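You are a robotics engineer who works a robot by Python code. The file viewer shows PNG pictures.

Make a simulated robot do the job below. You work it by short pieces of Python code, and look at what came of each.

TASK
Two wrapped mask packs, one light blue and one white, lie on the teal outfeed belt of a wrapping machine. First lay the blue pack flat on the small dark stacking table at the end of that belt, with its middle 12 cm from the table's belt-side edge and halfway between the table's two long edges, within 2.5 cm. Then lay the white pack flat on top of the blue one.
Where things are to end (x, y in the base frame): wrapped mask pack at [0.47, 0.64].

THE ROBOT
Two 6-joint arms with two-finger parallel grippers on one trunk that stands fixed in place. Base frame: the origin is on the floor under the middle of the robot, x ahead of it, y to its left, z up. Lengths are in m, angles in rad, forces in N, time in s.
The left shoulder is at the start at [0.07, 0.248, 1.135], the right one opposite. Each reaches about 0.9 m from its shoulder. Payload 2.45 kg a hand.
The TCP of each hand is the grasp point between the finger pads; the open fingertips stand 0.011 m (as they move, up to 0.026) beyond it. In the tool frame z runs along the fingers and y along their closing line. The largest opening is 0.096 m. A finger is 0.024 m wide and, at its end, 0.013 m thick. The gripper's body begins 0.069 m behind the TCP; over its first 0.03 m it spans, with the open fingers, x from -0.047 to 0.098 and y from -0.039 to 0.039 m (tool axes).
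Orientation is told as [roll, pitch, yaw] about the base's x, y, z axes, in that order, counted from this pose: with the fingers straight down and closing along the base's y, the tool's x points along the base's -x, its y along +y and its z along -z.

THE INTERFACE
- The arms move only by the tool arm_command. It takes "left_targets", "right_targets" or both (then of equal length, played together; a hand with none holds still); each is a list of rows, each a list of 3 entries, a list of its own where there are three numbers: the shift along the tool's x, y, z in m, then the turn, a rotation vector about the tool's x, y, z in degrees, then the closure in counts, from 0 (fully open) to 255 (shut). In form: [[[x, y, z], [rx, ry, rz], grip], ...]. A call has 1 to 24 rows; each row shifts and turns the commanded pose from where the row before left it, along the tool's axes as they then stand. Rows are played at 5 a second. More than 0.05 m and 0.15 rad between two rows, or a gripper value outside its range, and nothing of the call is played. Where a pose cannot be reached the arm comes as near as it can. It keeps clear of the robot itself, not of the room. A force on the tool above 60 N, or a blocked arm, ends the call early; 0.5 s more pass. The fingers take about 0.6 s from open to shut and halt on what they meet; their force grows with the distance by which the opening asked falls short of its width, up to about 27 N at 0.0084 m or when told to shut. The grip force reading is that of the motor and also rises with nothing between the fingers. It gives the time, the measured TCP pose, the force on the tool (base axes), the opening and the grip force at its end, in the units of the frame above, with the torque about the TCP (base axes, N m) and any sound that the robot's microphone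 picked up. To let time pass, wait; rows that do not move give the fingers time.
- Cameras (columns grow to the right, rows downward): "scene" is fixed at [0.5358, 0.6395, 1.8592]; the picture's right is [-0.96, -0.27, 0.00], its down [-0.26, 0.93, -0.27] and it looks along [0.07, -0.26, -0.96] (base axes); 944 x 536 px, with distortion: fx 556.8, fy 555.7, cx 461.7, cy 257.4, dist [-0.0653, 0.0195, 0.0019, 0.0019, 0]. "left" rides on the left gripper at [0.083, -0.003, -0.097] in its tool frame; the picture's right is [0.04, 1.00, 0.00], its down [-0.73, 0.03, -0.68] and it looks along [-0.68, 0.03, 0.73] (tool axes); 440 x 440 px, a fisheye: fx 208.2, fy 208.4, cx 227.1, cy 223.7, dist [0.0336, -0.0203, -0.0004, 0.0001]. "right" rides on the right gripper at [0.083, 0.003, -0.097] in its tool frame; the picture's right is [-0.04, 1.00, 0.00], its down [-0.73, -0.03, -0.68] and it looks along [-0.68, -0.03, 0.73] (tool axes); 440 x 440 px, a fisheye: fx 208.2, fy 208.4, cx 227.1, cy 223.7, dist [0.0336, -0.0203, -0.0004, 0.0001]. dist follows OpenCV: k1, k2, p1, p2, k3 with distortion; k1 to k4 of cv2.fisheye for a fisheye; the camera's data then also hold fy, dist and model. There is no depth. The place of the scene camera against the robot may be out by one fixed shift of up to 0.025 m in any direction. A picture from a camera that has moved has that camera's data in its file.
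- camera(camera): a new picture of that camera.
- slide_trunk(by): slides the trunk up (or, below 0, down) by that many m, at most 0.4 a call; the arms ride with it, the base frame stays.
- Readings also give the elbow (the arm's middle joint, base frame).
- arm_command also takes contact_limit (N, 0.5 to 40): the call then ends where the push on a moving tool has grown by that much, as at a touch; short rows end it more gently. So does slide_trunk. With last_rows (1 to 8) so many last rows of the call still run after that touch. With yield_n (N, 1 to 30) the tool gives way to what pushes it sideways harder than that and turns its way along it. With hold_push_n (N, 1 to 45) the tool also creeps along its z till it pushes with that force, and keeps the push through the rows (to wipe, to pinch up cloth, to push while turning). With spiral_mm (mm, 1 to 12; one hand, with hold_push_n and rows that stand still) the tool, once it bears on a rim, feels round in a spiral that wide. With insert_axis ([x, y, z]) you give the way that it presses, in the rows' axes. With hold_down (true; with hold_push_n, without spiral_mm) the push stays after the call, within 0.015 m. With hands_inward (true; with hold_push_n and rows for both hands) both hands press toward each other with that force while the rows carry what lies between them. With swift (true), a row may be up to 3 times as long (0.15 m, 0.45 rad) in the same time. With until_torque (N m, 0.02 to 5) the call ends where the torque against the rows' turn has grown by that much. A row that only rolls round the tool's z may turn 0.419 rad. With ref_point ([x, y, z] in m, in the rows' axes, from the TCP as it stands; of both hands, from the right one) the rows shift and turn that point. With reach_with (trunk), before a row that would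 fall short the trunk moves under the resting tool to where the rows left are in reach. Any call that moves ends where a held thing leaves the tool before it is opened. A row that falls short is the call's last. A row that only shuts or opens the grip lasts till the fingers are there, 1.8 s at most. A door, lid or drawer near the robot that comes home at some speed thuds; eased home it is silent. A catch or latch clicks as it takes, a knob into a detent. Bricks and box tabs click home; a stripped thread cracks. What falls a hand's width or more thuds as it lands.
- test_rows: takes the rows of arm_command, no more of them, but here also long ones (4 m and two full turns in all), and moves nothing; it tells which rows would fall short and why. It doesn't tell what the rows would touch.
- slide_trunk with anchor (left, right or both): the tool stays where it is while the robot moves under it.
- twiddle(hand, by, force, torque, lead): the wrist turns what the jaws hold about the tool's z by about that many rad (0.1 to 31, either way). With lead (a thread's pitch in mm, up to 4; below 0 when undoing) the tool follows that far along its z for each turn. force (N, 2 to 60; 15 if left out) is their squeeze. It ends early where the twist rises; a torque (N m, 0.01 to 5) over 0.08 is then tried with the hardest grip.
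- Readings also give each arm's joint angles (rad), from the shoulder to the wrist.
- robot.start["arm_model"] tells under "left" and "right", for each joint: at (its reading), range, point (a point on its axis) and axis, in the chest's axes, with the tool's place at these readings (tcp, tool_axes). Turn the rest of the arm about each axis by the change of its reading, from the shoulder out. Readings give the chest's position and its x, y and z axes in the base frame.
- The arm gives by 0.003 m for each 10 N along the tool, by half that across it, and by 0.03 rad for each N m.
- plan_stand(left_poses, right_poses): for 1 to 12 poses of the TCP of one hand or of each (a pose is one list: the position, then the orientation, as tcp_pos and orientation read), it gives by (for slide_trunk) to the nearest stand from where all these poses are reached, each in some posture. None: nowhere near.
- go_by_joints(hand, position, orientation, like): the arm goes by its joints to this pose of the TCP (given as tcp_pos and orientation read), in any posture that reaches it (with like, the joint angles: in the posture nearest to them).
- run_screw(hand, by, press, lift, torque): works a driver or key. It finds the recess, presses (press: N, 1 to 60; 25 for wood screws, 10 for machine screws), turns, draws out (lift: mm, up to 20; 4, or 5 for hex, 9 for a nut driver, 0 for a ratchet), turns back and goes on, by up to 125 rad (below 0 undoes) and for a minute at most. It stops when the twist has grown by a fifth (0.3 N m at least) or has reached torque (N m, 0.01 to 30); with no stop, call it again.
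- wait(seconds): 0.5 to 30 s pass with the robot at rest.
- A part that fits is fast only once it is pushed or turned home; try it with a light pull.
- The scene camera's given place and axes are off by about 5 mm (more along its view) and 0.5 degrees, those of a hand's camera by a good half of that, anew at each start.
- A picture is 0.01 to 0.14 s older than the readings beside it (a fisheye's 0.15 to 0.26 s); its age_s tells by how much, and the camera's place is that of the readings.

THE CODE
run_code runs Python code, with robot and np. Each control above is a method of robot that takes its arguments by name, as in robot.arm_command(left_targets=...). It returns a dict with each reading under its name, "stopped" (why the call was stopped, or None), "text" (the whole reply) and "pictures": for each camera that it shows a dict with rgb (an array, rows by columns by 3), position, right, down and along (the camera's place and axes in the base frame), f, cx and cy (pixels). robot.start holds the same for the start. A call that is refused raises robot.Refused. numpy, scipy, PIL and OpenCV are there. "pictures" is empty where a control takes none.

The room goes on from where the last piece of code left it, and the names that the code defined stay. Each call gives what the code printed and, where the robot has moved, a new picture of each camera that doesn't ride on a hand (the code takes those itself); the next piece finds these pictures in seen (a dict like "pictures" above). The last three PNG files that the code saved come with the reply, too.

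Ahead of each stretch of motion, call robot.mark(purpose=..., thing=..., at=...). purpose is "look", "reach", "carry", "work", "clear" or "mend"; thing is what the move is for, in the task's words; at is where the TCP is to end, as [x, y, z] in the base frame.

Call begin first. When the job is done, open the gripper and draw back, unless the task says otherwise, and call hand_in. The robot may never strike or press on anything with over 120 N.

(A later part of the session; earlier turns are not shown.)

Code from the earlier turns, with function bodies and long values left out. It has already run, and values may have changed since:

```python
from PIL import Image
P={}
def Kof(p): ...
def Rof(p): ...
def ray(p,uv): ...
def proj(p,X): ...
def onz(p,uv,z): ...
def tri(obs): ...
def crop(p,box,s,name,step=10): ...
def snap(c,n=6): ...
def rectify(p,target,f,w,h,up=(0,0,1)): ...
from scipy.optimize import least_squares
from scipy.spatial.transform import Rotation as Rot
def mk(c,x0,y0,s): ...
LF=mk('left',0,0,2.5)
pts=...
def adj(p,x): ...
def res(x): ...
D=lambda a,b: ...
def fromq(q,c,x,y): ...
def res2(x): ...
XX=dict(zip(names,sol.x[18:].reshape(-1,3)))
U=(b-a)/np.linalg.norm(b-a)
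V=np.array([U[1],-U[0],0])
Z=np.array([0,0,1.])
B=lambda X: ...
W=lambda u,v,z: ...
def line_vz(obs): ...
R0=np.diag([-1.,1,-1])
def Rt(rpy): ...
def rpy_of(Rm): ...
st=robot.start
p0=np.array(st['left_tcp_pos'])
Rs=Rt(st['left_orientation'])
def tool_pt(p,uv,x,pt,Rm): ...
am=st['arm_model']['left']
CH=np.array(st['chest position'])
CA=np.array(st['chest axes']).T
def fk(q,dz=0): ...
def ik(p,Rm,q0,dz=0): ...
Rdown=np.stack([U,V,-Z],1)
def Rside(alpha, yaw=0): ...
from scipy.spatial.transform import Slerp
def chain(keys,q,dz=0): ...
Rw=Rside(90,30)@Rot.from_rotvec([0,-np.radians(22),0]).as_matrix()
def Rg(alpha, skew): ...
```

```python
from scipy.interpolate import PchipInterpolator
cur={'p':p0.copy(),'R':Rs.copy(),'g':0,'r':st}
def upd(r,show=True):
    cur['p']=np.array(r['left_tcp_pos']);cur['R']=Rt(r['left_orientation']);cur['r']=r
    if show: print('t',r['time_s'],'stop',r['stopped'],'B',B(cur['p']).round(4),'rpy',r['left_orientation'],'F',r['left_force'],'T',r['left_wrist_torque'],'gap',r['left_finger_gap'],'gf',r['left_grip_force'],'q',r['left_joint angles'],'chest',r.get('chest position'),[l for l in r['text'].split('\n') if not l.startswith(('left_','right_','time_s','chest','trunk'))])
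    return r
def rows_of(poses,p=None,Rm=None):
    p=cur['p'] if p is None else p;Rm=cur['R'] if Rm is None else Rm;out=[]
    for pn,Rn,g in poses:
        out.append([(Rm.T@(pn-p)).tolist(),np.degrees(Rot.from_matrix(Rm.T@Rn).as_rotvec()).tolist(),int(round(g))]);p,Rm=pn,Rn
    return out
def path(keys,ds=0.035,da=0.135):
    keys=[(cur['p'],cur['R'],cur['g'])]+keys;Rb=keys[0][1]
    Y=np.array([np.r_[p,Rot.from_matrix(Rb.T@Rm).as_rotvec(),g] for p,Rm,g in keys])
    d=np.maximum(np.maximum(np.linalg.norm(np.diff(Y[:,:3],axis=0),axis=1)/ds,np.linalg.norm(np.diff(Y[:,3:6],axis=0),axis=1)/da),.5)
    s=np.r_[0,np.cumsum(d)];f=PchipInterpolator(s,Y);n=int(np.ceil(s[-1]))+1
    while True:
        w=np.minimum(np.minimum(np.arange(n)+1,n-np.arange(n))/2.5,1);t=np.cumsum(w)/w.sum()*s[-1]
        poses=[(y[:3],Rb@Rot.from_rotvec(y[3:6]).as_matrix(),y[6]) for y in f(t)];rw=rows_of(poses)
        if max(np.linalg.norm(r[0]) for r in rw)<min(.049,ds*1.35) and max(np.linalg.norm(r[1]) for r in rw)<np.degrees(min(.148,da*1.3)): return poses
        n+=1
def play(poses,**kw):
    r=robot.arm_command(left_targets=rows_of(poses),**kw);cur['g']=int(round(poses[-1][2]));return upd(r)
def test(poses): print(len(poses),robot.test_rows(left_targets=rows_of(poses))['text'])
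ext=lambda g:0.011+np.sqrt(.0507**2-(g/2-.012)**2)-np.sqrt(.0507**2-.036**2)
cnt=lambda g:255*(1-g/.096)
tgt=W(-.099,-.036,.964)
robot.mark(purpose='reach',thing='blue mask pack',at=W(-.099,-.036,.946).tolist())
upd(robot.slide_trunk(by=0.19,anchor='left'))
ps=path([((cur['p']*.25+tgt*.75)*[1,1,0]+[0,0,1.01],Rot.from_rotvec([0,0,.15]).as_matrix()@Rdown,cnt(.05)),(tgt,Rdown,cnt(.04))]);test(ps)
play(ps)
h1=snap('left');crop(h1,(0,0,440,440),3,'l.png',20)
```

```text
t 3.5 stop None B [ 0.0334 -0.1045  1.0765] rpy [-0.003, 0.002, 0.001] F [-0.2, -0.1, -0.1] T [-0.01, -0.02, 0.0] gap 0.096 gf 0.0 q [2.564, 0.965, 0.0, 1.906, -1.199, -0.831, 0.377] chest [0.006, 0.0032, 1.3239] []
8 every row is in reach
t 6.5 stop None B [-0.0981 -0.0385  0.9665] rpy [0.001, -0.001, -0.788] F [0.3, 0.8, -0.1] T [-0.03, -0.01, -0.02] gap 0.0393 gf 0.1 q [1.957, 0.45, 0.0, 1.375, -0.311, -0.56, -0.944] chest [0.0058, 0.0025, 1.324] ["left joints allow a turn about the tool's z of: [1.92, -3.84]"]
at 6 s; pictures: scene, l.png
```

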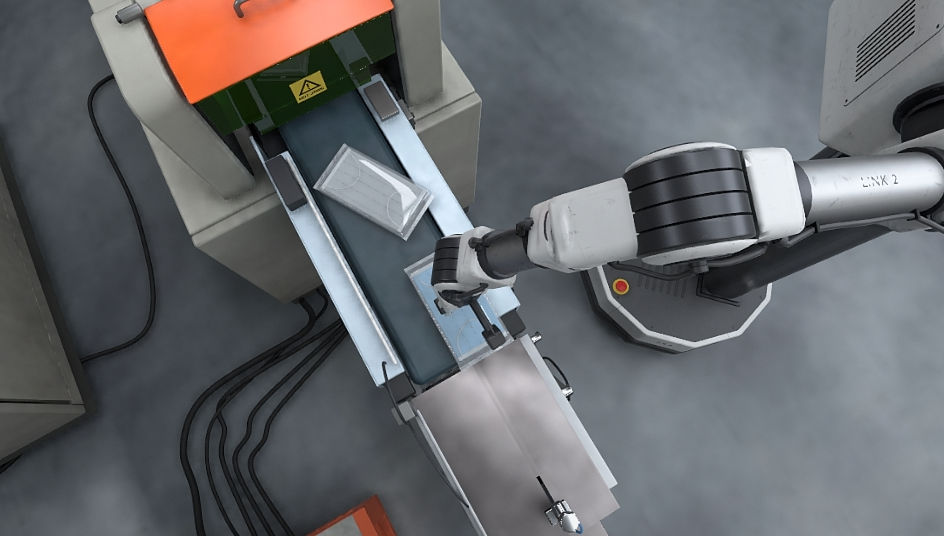

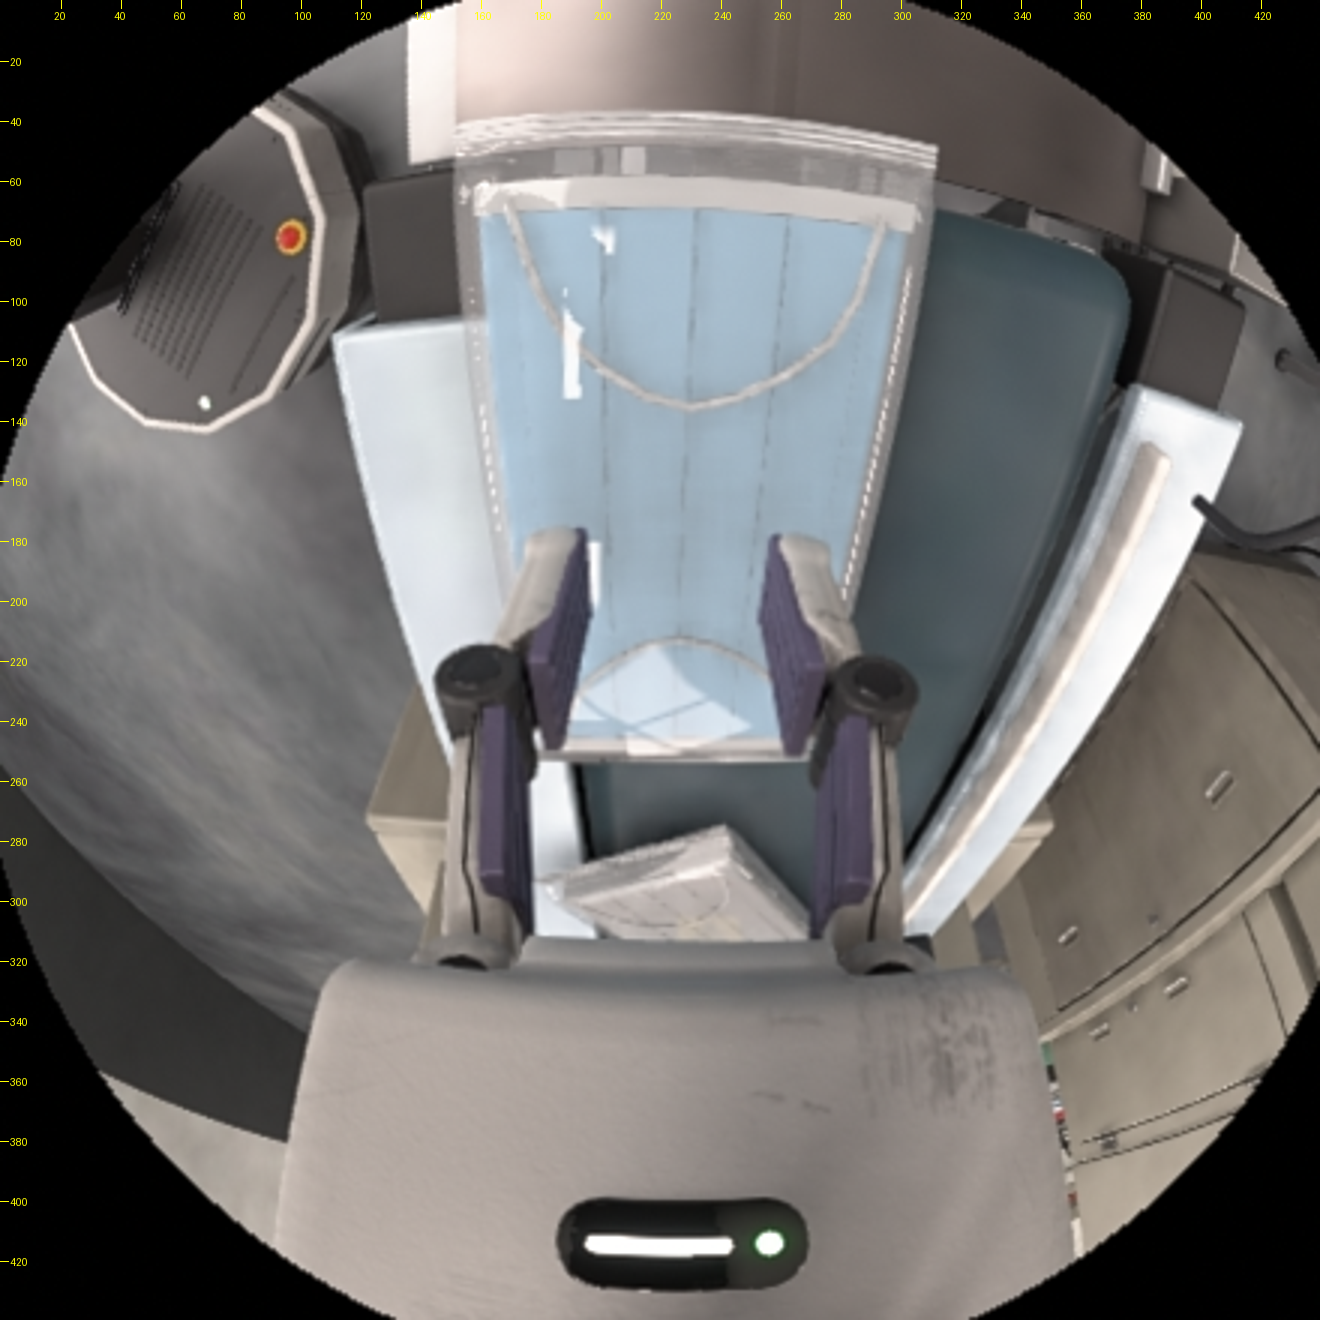

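```python
H=lambda h,x,y,s=3:(h,(x/s-.5,y/s-.5))
for k,xy in dict(b_near_dn=(455,122),b_far_dn=(938,146),bm_near_dn=(474,186),bm_far_dn=(917,204),frame_near=(333,336),frame_far=(1243,425),frame_far_in=(1134,384),w_dn_far=(726,824),rod=(1157,450)).items():
    o=[(P[c],uv) for c,uv in pts[k] if c!='scene']+[H(h1,*xy)]
    X,e=tri(o);print(k,B(X).round(4),np.round(e,4),B(XX[k]).round(4))
```

```text
b_near_dn [ 0.0053 -0.0926  0.9126] [0.0011 0.0011] [ 0.003  -0.0929  0.9106]
b_far_dn [0.0052 0.0122 0.9137] [0.0013 0.0013] [0.0034 0.0122 0.9115]
bm_near_dn [-0.0112 -0.0858  0.9213] [0.0009 0.0009] [-0.0121 -0.0861  0.9213]
bm_far_dn [-0.0106  0.0067  0.9195] [0.0018 0.0018] [-0.0115  0.0056  0.9189]
frame_near [-0.0457 -0.1368  0.8981] [0.0001 0.0001] [-0.0465 -0.1366  0.8969]
frame_far [-0.0418  0.1435  0.9042] [0.0019 0.0019] [-0.0444  0.1485  0.8969]
frame_far_in [-0.044   0.0968  0.8946] [0.001  0.0018 0.0023] [-0.0447  0.0954  0.8967]
w_dn_far [-0.2459 -0.0147  0.9103] [0.0011 0.0015 0.0023] [-0.245  -0.015   0.9114]
rod [-0.0596  0.1025  0.9082] [0.0011 0.0022 0.0029] [-0.0608  0.1017  0.9088]
at 6 s; pictures: none, as the robot has not moved
```

```python
ps=[(W(-.099,-.037,z),Rdown,cur['g']) for z in (.961,.956,.952,.949,.947,.945,.943,.941,.939,.937)]
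play(ps,contact_limit=3)
h2=snap('left',3);crop(h2,(0,0,440,440),3,'l.png',20)
```

```text
t 8.7 stop stopped in row 9 (left hand): the force on the tool changed by as much as was asked; the commanded pose now lies on the row's line, as far along as the tool got B [-0.0983 -0.0374  0.945 ] rpy [0.0, -0.003, -0.796] F [0.8, -0.4, 2.8] T [-0.04, 0.02, 0.04] gap 0.0395 gf 0.2 q [1.895, 0.44, 0.0, 1.33, -0.262, -0.545, -0.993] chest [0.0058, 0.0023, 1.324] ["left joints allow a turn about the tool's z of: [1.92, -4.014]", "stopped in row 9 (left hand): the force on the tool changed by as much as was asked; the commanded pose now lies on the row's line, as far along as the tool got"]
at 9 s; pictures: scene, l.png
```

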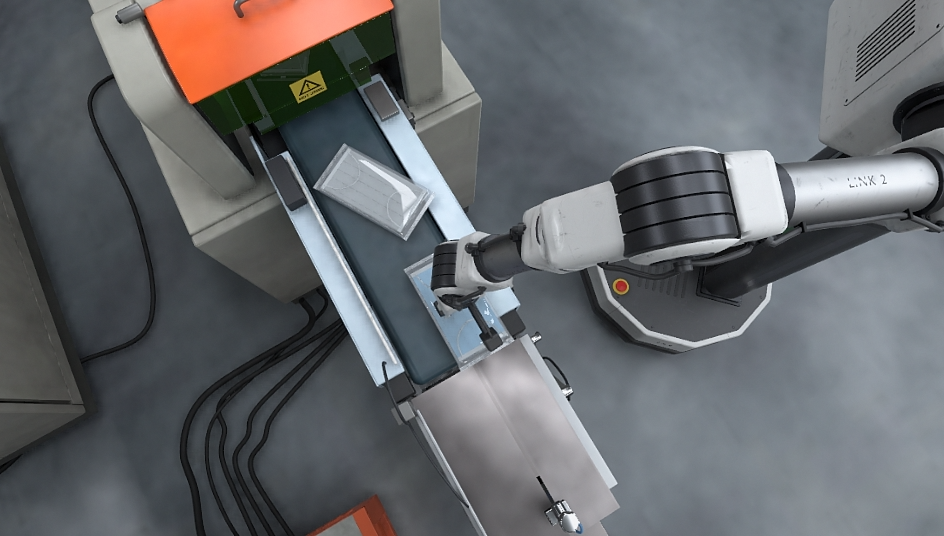

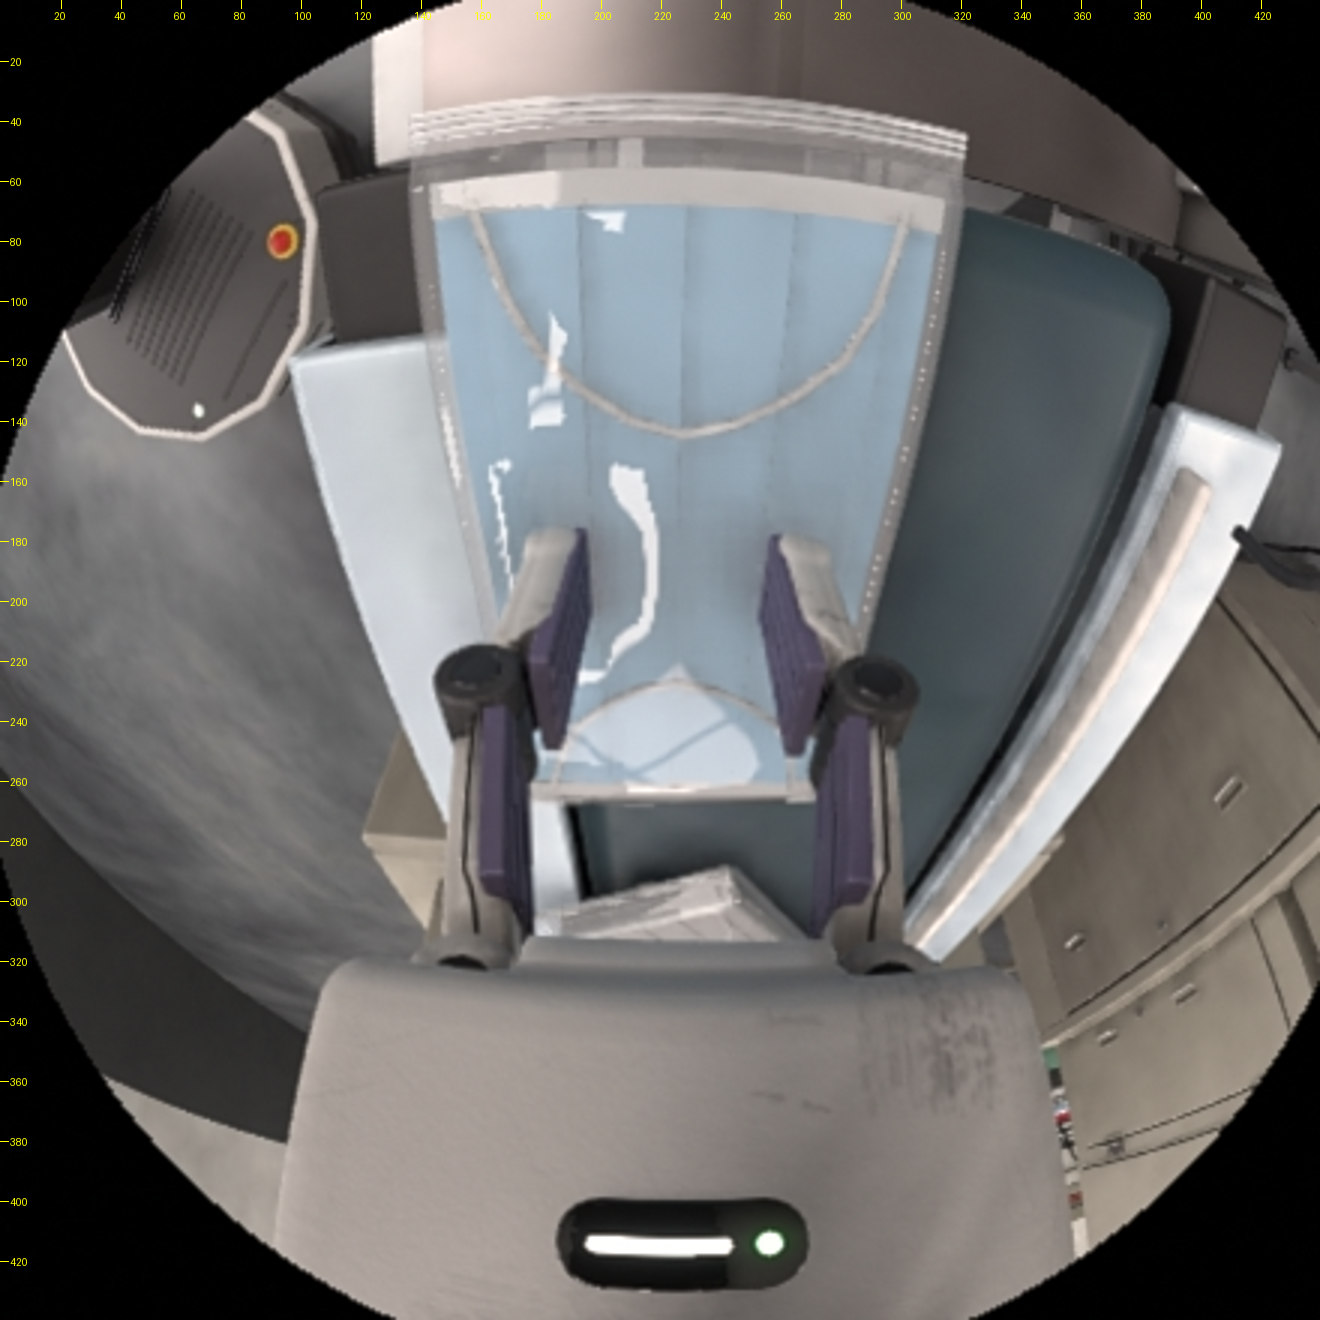

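```python
s2=snap('scene',6);crop(s2,(390,230,530,385),8,'s.png')
for k,xy in dict(b_near_dn=(411,116),b_far_dn=(968,133),bm_near_dn=(430,183),bm_far_dn=(945,200),frame_near=(291,357)).items():
    o=[(P[c],uv) for c,uv in pts[k] if c!='scene']+[H(h2,*xy)]
    X,e=tri(o);print(k,B(X).round(4),np.round(e,4),B(XX[k]).round(4))
```

```text
b_near_dn [ 0.0055 -0.0922  0.912 ] [0.0016 0.0016] [ 0.003  -0.0929  0.9106]
b_far_dn [0.0059 0.0106 0.9163] [0.0014 0.0014] [0.0034 0.0122 0.9115]
bm_near_dn [-0.0103 -0.0854  0.9215] [0.0019 0.0019] [-0.0121 -0.0861  0.9213]
bm_far_dn [-0.0095  0.005   0.9224] [0.0018 0.0018] [-0.0115  0.0056  0.9189]
frame_near [-0.0451 -0.1364  0.8972] [0.001 0.001] [-0.0465 -0.1366  0.8969]
at 9 s; pictures: s.png
```

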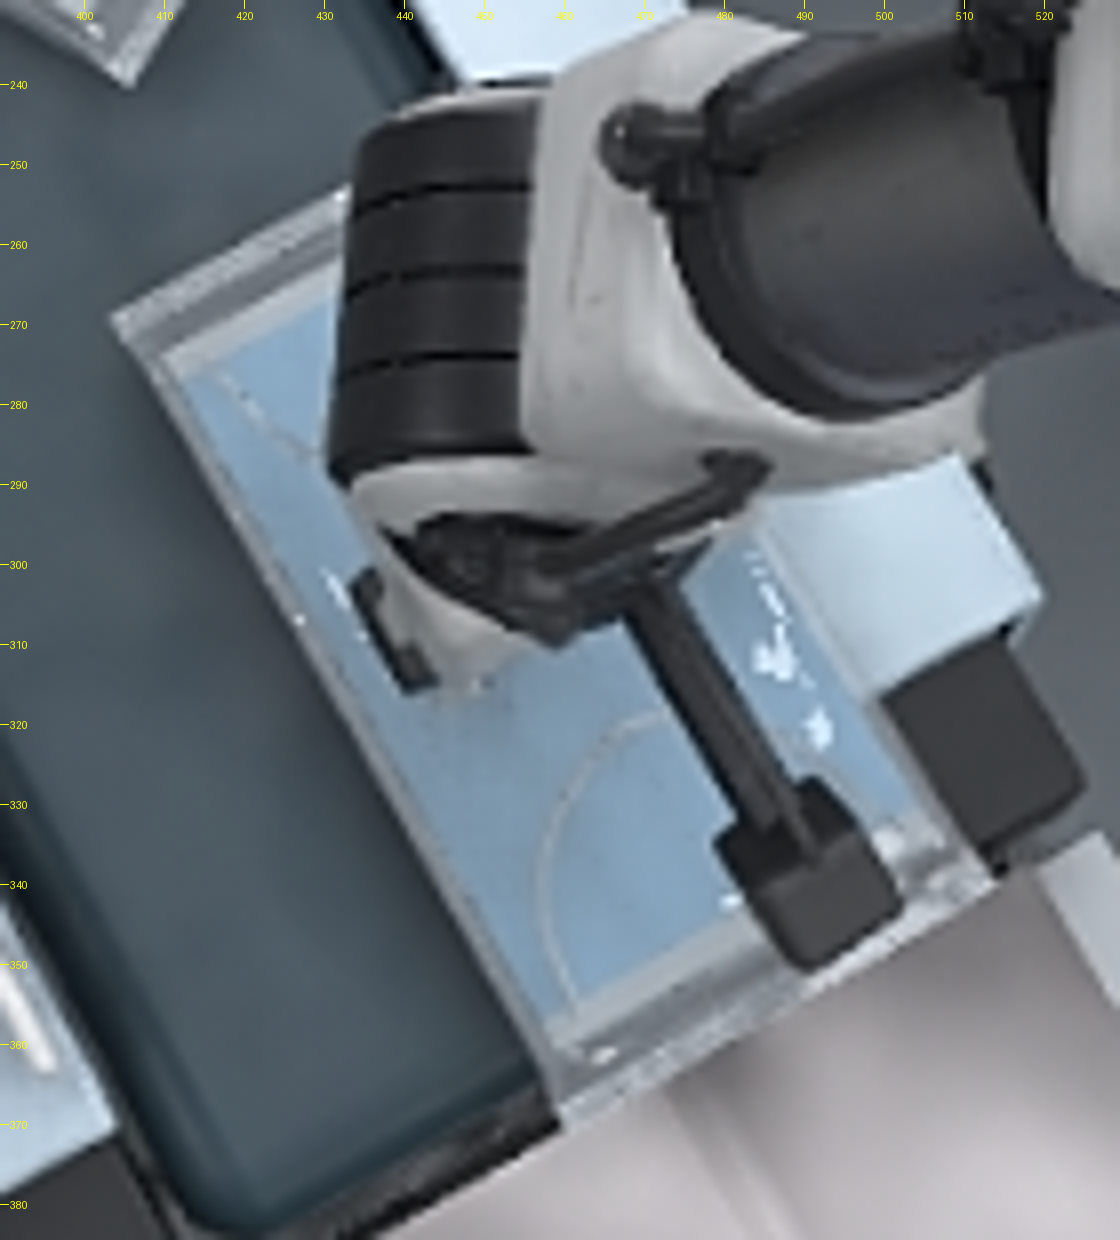

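```python
robot.mark(purpose='work',thing='blue mask pack',at=W(-.086,-.117,.945).tolist())
zc=.944
dvec=np.array([.013,-.080,0]);dvec/=np.linalg.norm(dvec)
r=upd(robot.arm_command(left_targets=[[(dvec*s).tolist(),[0,0,0],cur['g']] for s in (.003,.006,.007,.006,.003)],hold_push_n=4))
h3=snap('left',3);crop(h3,(0,0,440,440),3,'l.png',20)
```

```text
t 10.1 stop None B [-0.0951 -0.0612  0.9442] rpy [0.005, 0.0, -0.798] F [2.5, 0.9, 3.7] T [-0.02, -0.05, 0.0] gap 0.0395 gf 1.3 q [1.936, 0.442, 0.0, 1.45, -0.342, -0.468, -0.908] chest [0.0058, 0.0022, 1.324] ["left joints allow a turn about the tool's z of: [2.094, -3.84]"]
at 10 s; pictures: scene, l.png
```

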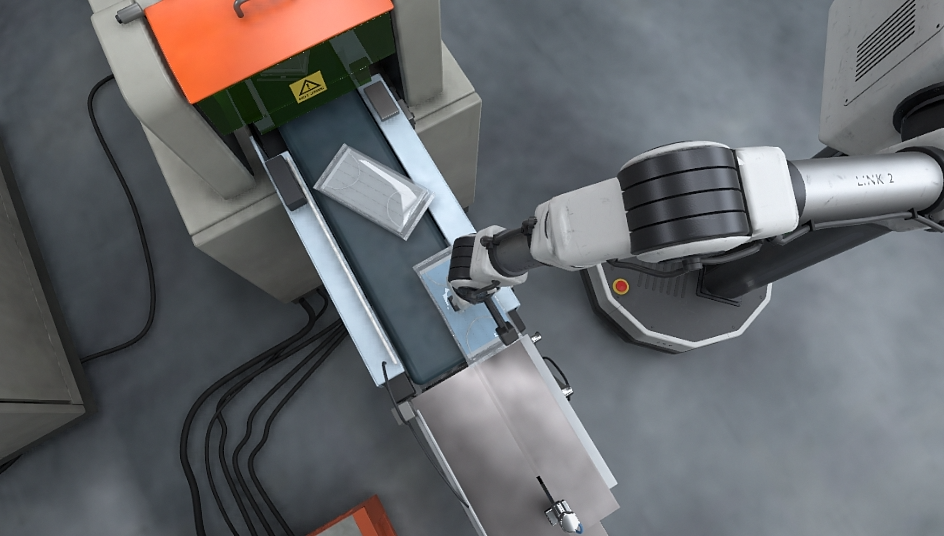

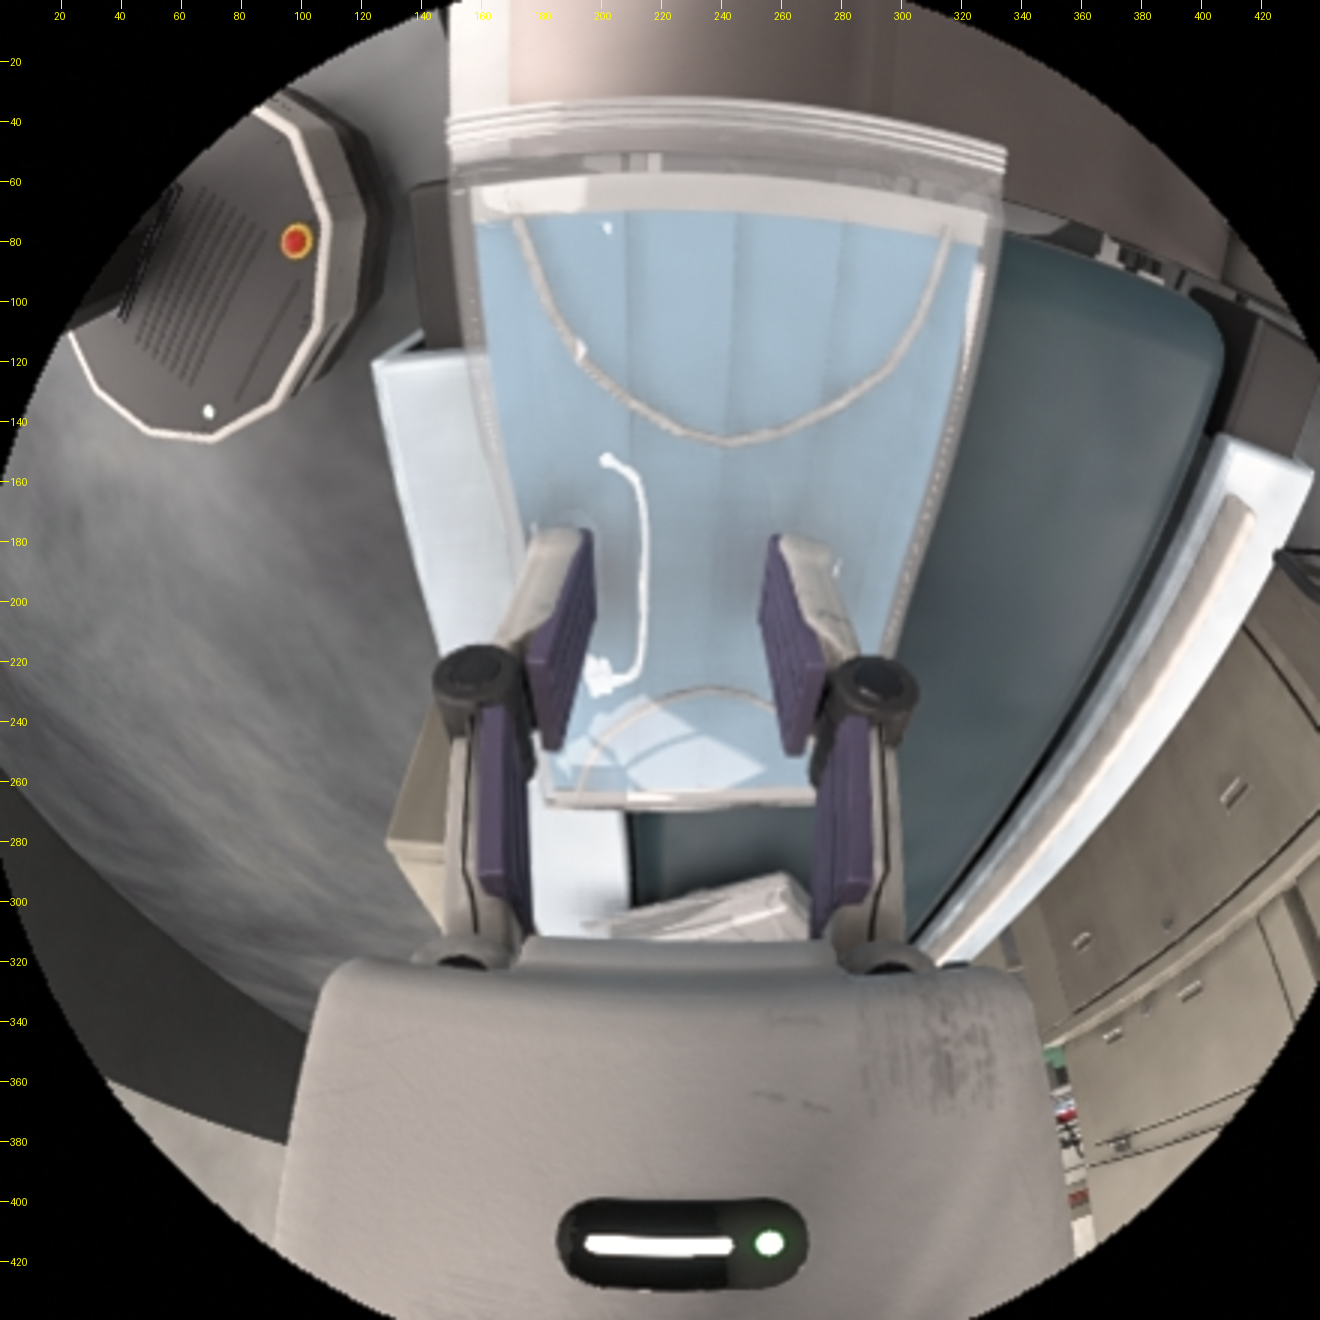

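```python
a_=B(onz(*H(h3,447,119),.913));b_=B(onz(*H(h3,1007,147),.914));print(a_,b_,B(onz(*H(h3,372,362),.8975)))
vc=(a_[1]+b_[1])/2; dist=(vc+.117)/abs(dvec[1]);print(vc,dist)
w=np.array([.4,.8,1,1,1,1,1,1,.8,.4]);w=w/w.sum()*dist
r=upd(robot.arm_command(left_targets=[[(dvec*s).tolist(),[0,0,0],cur['g']] for s in w],hold_push_n=3.5))
h4=snap('left',3);crop(h4,(0,0,440,440),3,'l.png',20)
r4=snap('right',4);Image.fromarray(rectify(r4,[0.62,0.33,0.89],1500,1000,800)['rgb']).save('r.png')
```

```text
[ 0.00948626 -0.10804228  0.913     ] [ 0.01109233 -0.00295057  0.914     ] [-0.04343654 -0.13729752  0.8975    ]
-0.05549642592236509 0.0623103223568568
t 13.6 stop None B [-0.0842 -0.1235  0.9453] rpy [0.005, 0.0, -0.798] F [0.4, -0.4, 3.1] T [0.06, -0.04, 0.0] gap 0.0395 gf 0.8 q [2.012, 0.436, 0.0, 1.709, -0.621, -0.314, -0.6] chest [0.0054, 0.002, 1.324] ["left joints allow a turn about the tool's z of: [2.269, -3.665]"]
at 14 s; pictures: scene, l.png, r.png
```

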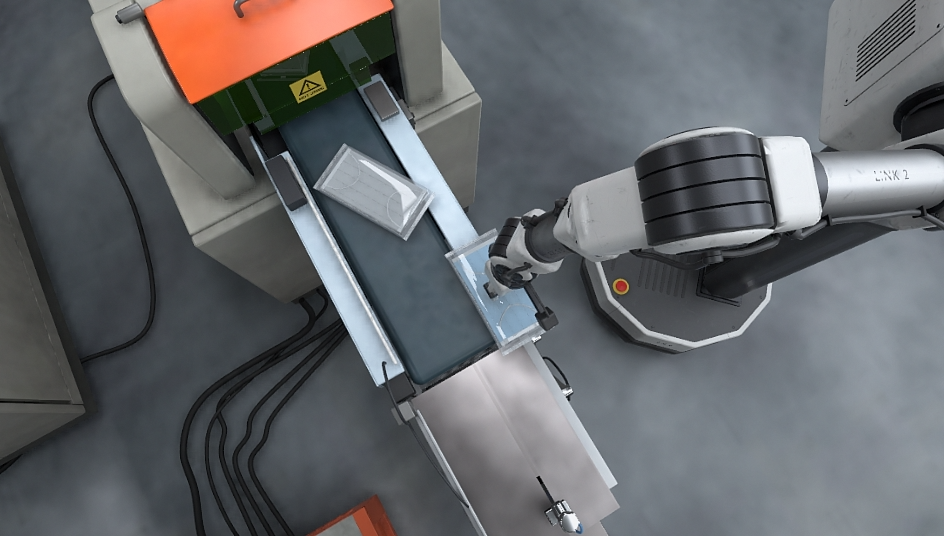

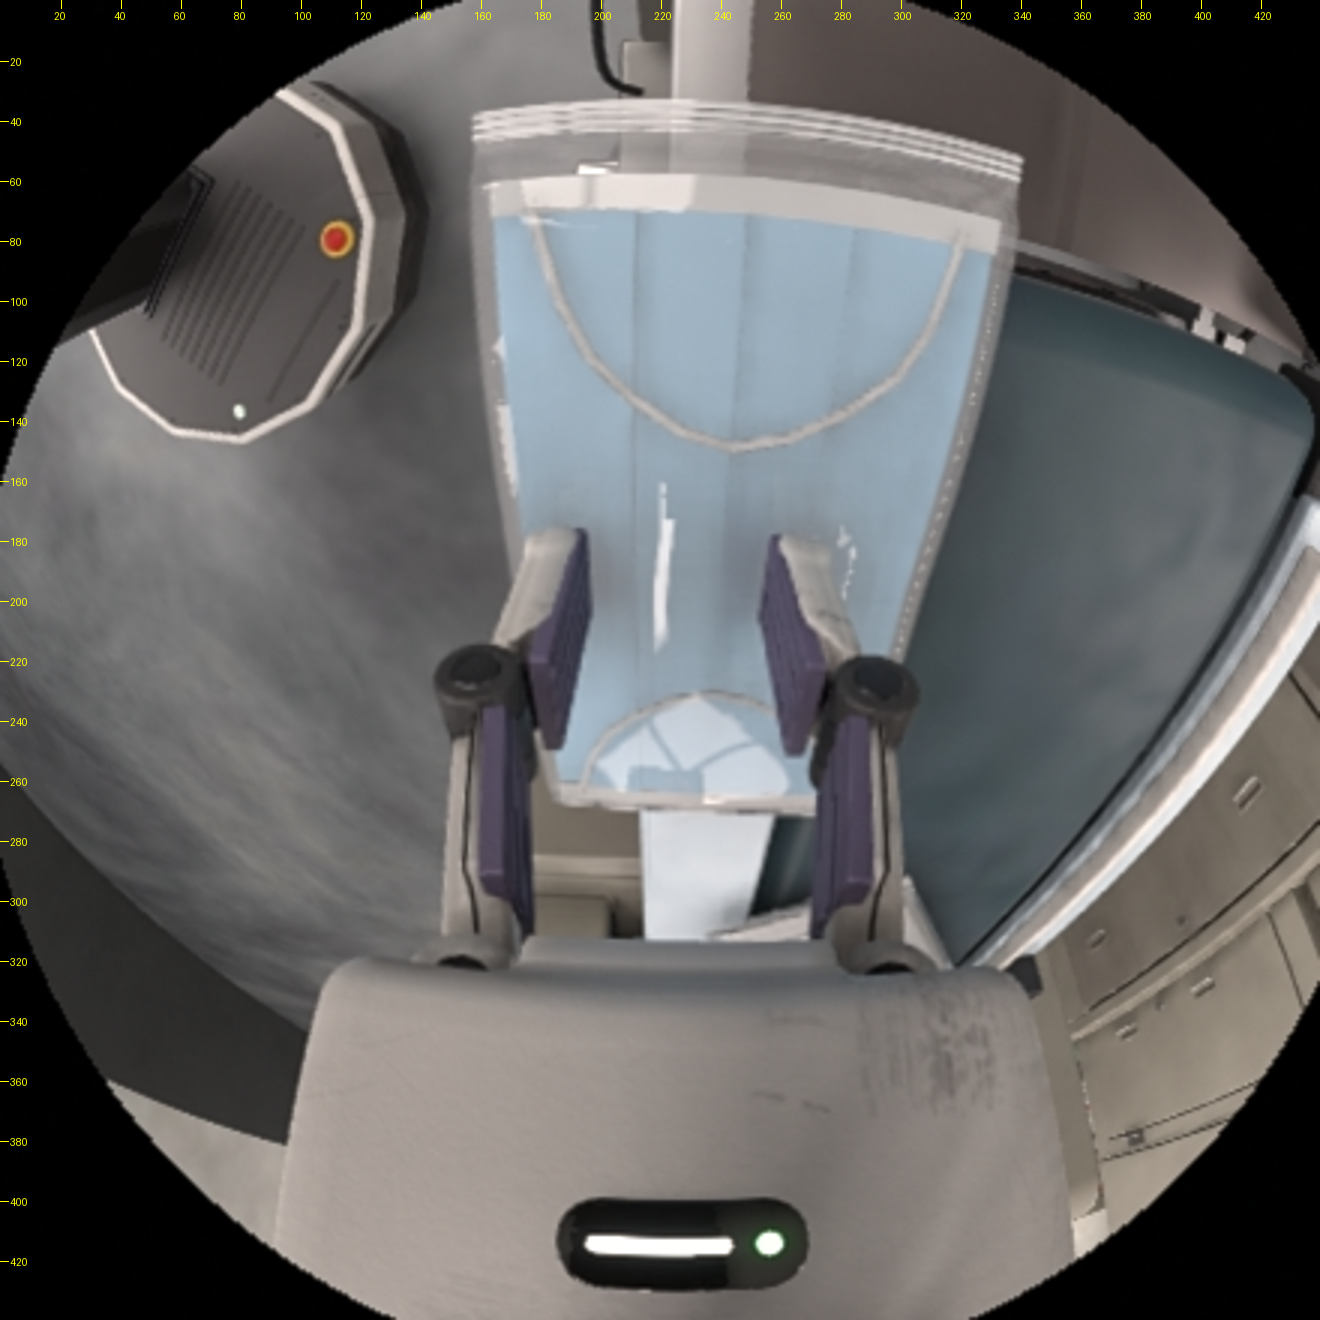

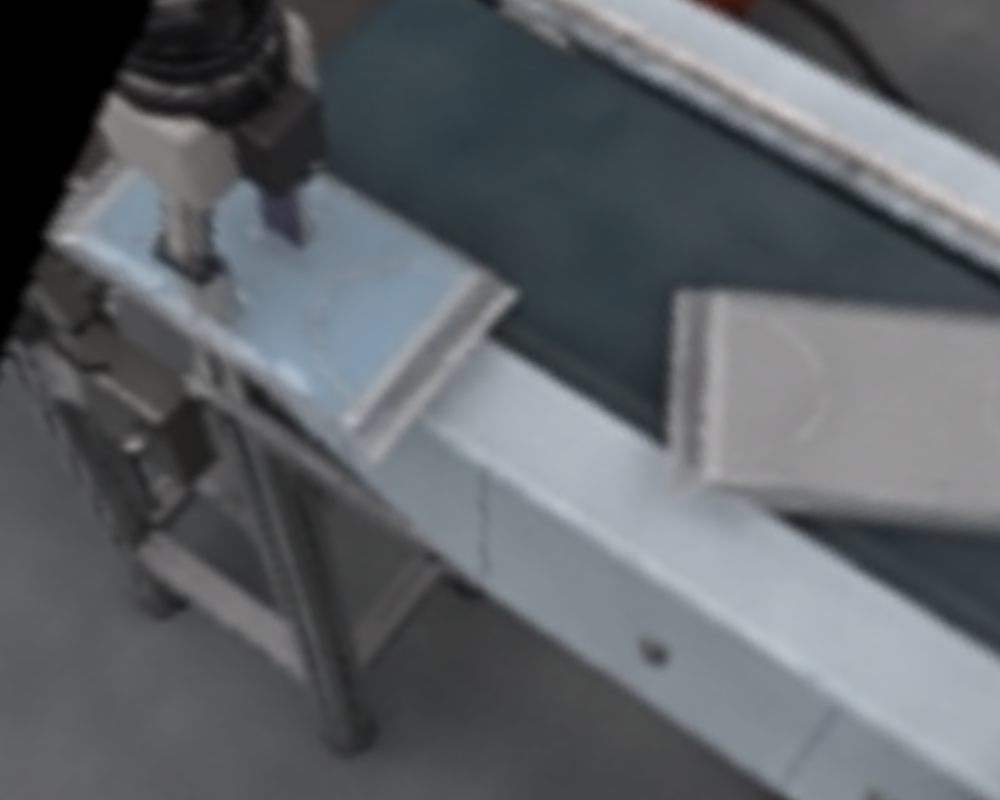

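```python
print(B(onz(*H(h4,472,114),.911)),B(onz(*H(h4,1023,157),.914)))
Rp=Rg(8,15)
tipb=W(-.073,-.146,.913); pin=tipb-Rp[:,2]*.026; pre=pin-Rp[:,2]*.045
sl=Slerp([0,1],Rot.from_matrix([Rdown,Rp]));Ri=lambda t:sl(t).as_matrix()
ps=path([(W(-.084,-.126,.965),Ri(.03),cur['g']),(W(-.084,-.165,.985),Ri(.4),cnt(.044)),(W(-.088,-.212,.965),Ri(.78),cnt(.048)),(pre,Rp,cnt(.048))])
print(B(pre),B(pin))
for p,Rm,g in ps: print(B(p+Rm@[0,-.037,.025]).round(3),B(p+Rm@[0,.024,.025]).round(3))
test(ps)
```

```text
[ 0.01941166 -0.16600298  0.911     ] [ 0.01969729 -0.06047136  0.914     ]
[-0.09137615 -0.21391331  0.92254459] [-0.0797293  -0.17086966  0.9164952 ]
[-0.084 -0.161  0.935] [-0.084 -0.1    0.937]
[-0.084 -0.164  0.942] [-0.083 -0.104  0.948]
[-0.084 -0.169  0.946] [-0.082 -0.11   0.959]
[-0.084 -0.175  0.946] [-0.081 -0.118  0.968]
[-0.083 -0.18   0.945] [-0.081 -0.127  0.974]
[-0.083 -0.186  0.943] [-0.08  -0.137  0.979]
[-0.083 -0.194  0.938] [-0.08  -0.15   0.981]
[-0.083 -0.202  0.933] [-0.08  -0.164  0.98 ]
[-0.084 -0.207  0.926] [-0.081 -0.175  0.978]
[-0.084 -0.205  0.919] [-0.082 -0.18   0.974]
[-0.085 -0.201  0.905] [-0.084 -0.184  0.963]
[-0.085 -0.197  0.89 ] [-0.085 -0.186  0.95 ]
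[-0.085 -0.195  0.883] [-0.085 -0.187  0.943]
13 every row is in reach
at 14 s; pictures: scene
```

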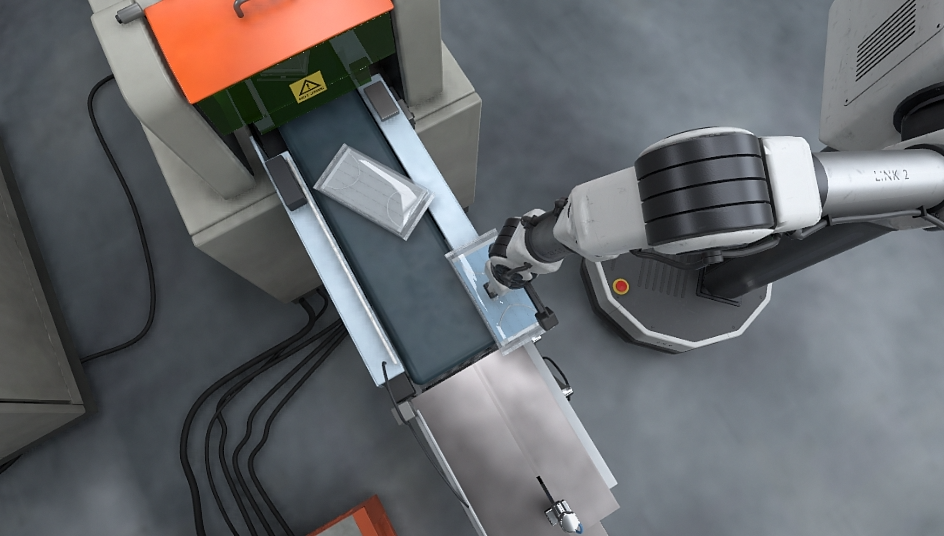

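```python
robot.mark(purpose='reach',thing='blue mask pack',at=pin.tolist())
play(ps)
h5=snap('left',4);crop(h5,(0,0,440,440),3,'l.png',20)
q5=rectify(h5,W(-.08,-.15,.905),900,1100,900);Image.fromarray(q5['rgb']).save('l2.png')
s5=snap('scene',4);crop(s5,(420,210,580,370),7,'s.png')
```

```text
t 16.8 stop None B [-0.0917 -0.2149  0.9226] rpy [1.439, 0.04, -0.529] F [-0.4, 0.6, 0.0] T [-0.02, 0.01, -0.02] gap 0.0477 gf 0.1 q [1.461, -0.278, 0.0, 1.799, -1.838, -1.557, 1.852] chest [0.0052, 0.0005, 1.3244] ["left joints allow a turn about the tool's z of: [4.712, -1.047]"]
at 17 s; pictures: scene, l.png, l2.png, s.png
```

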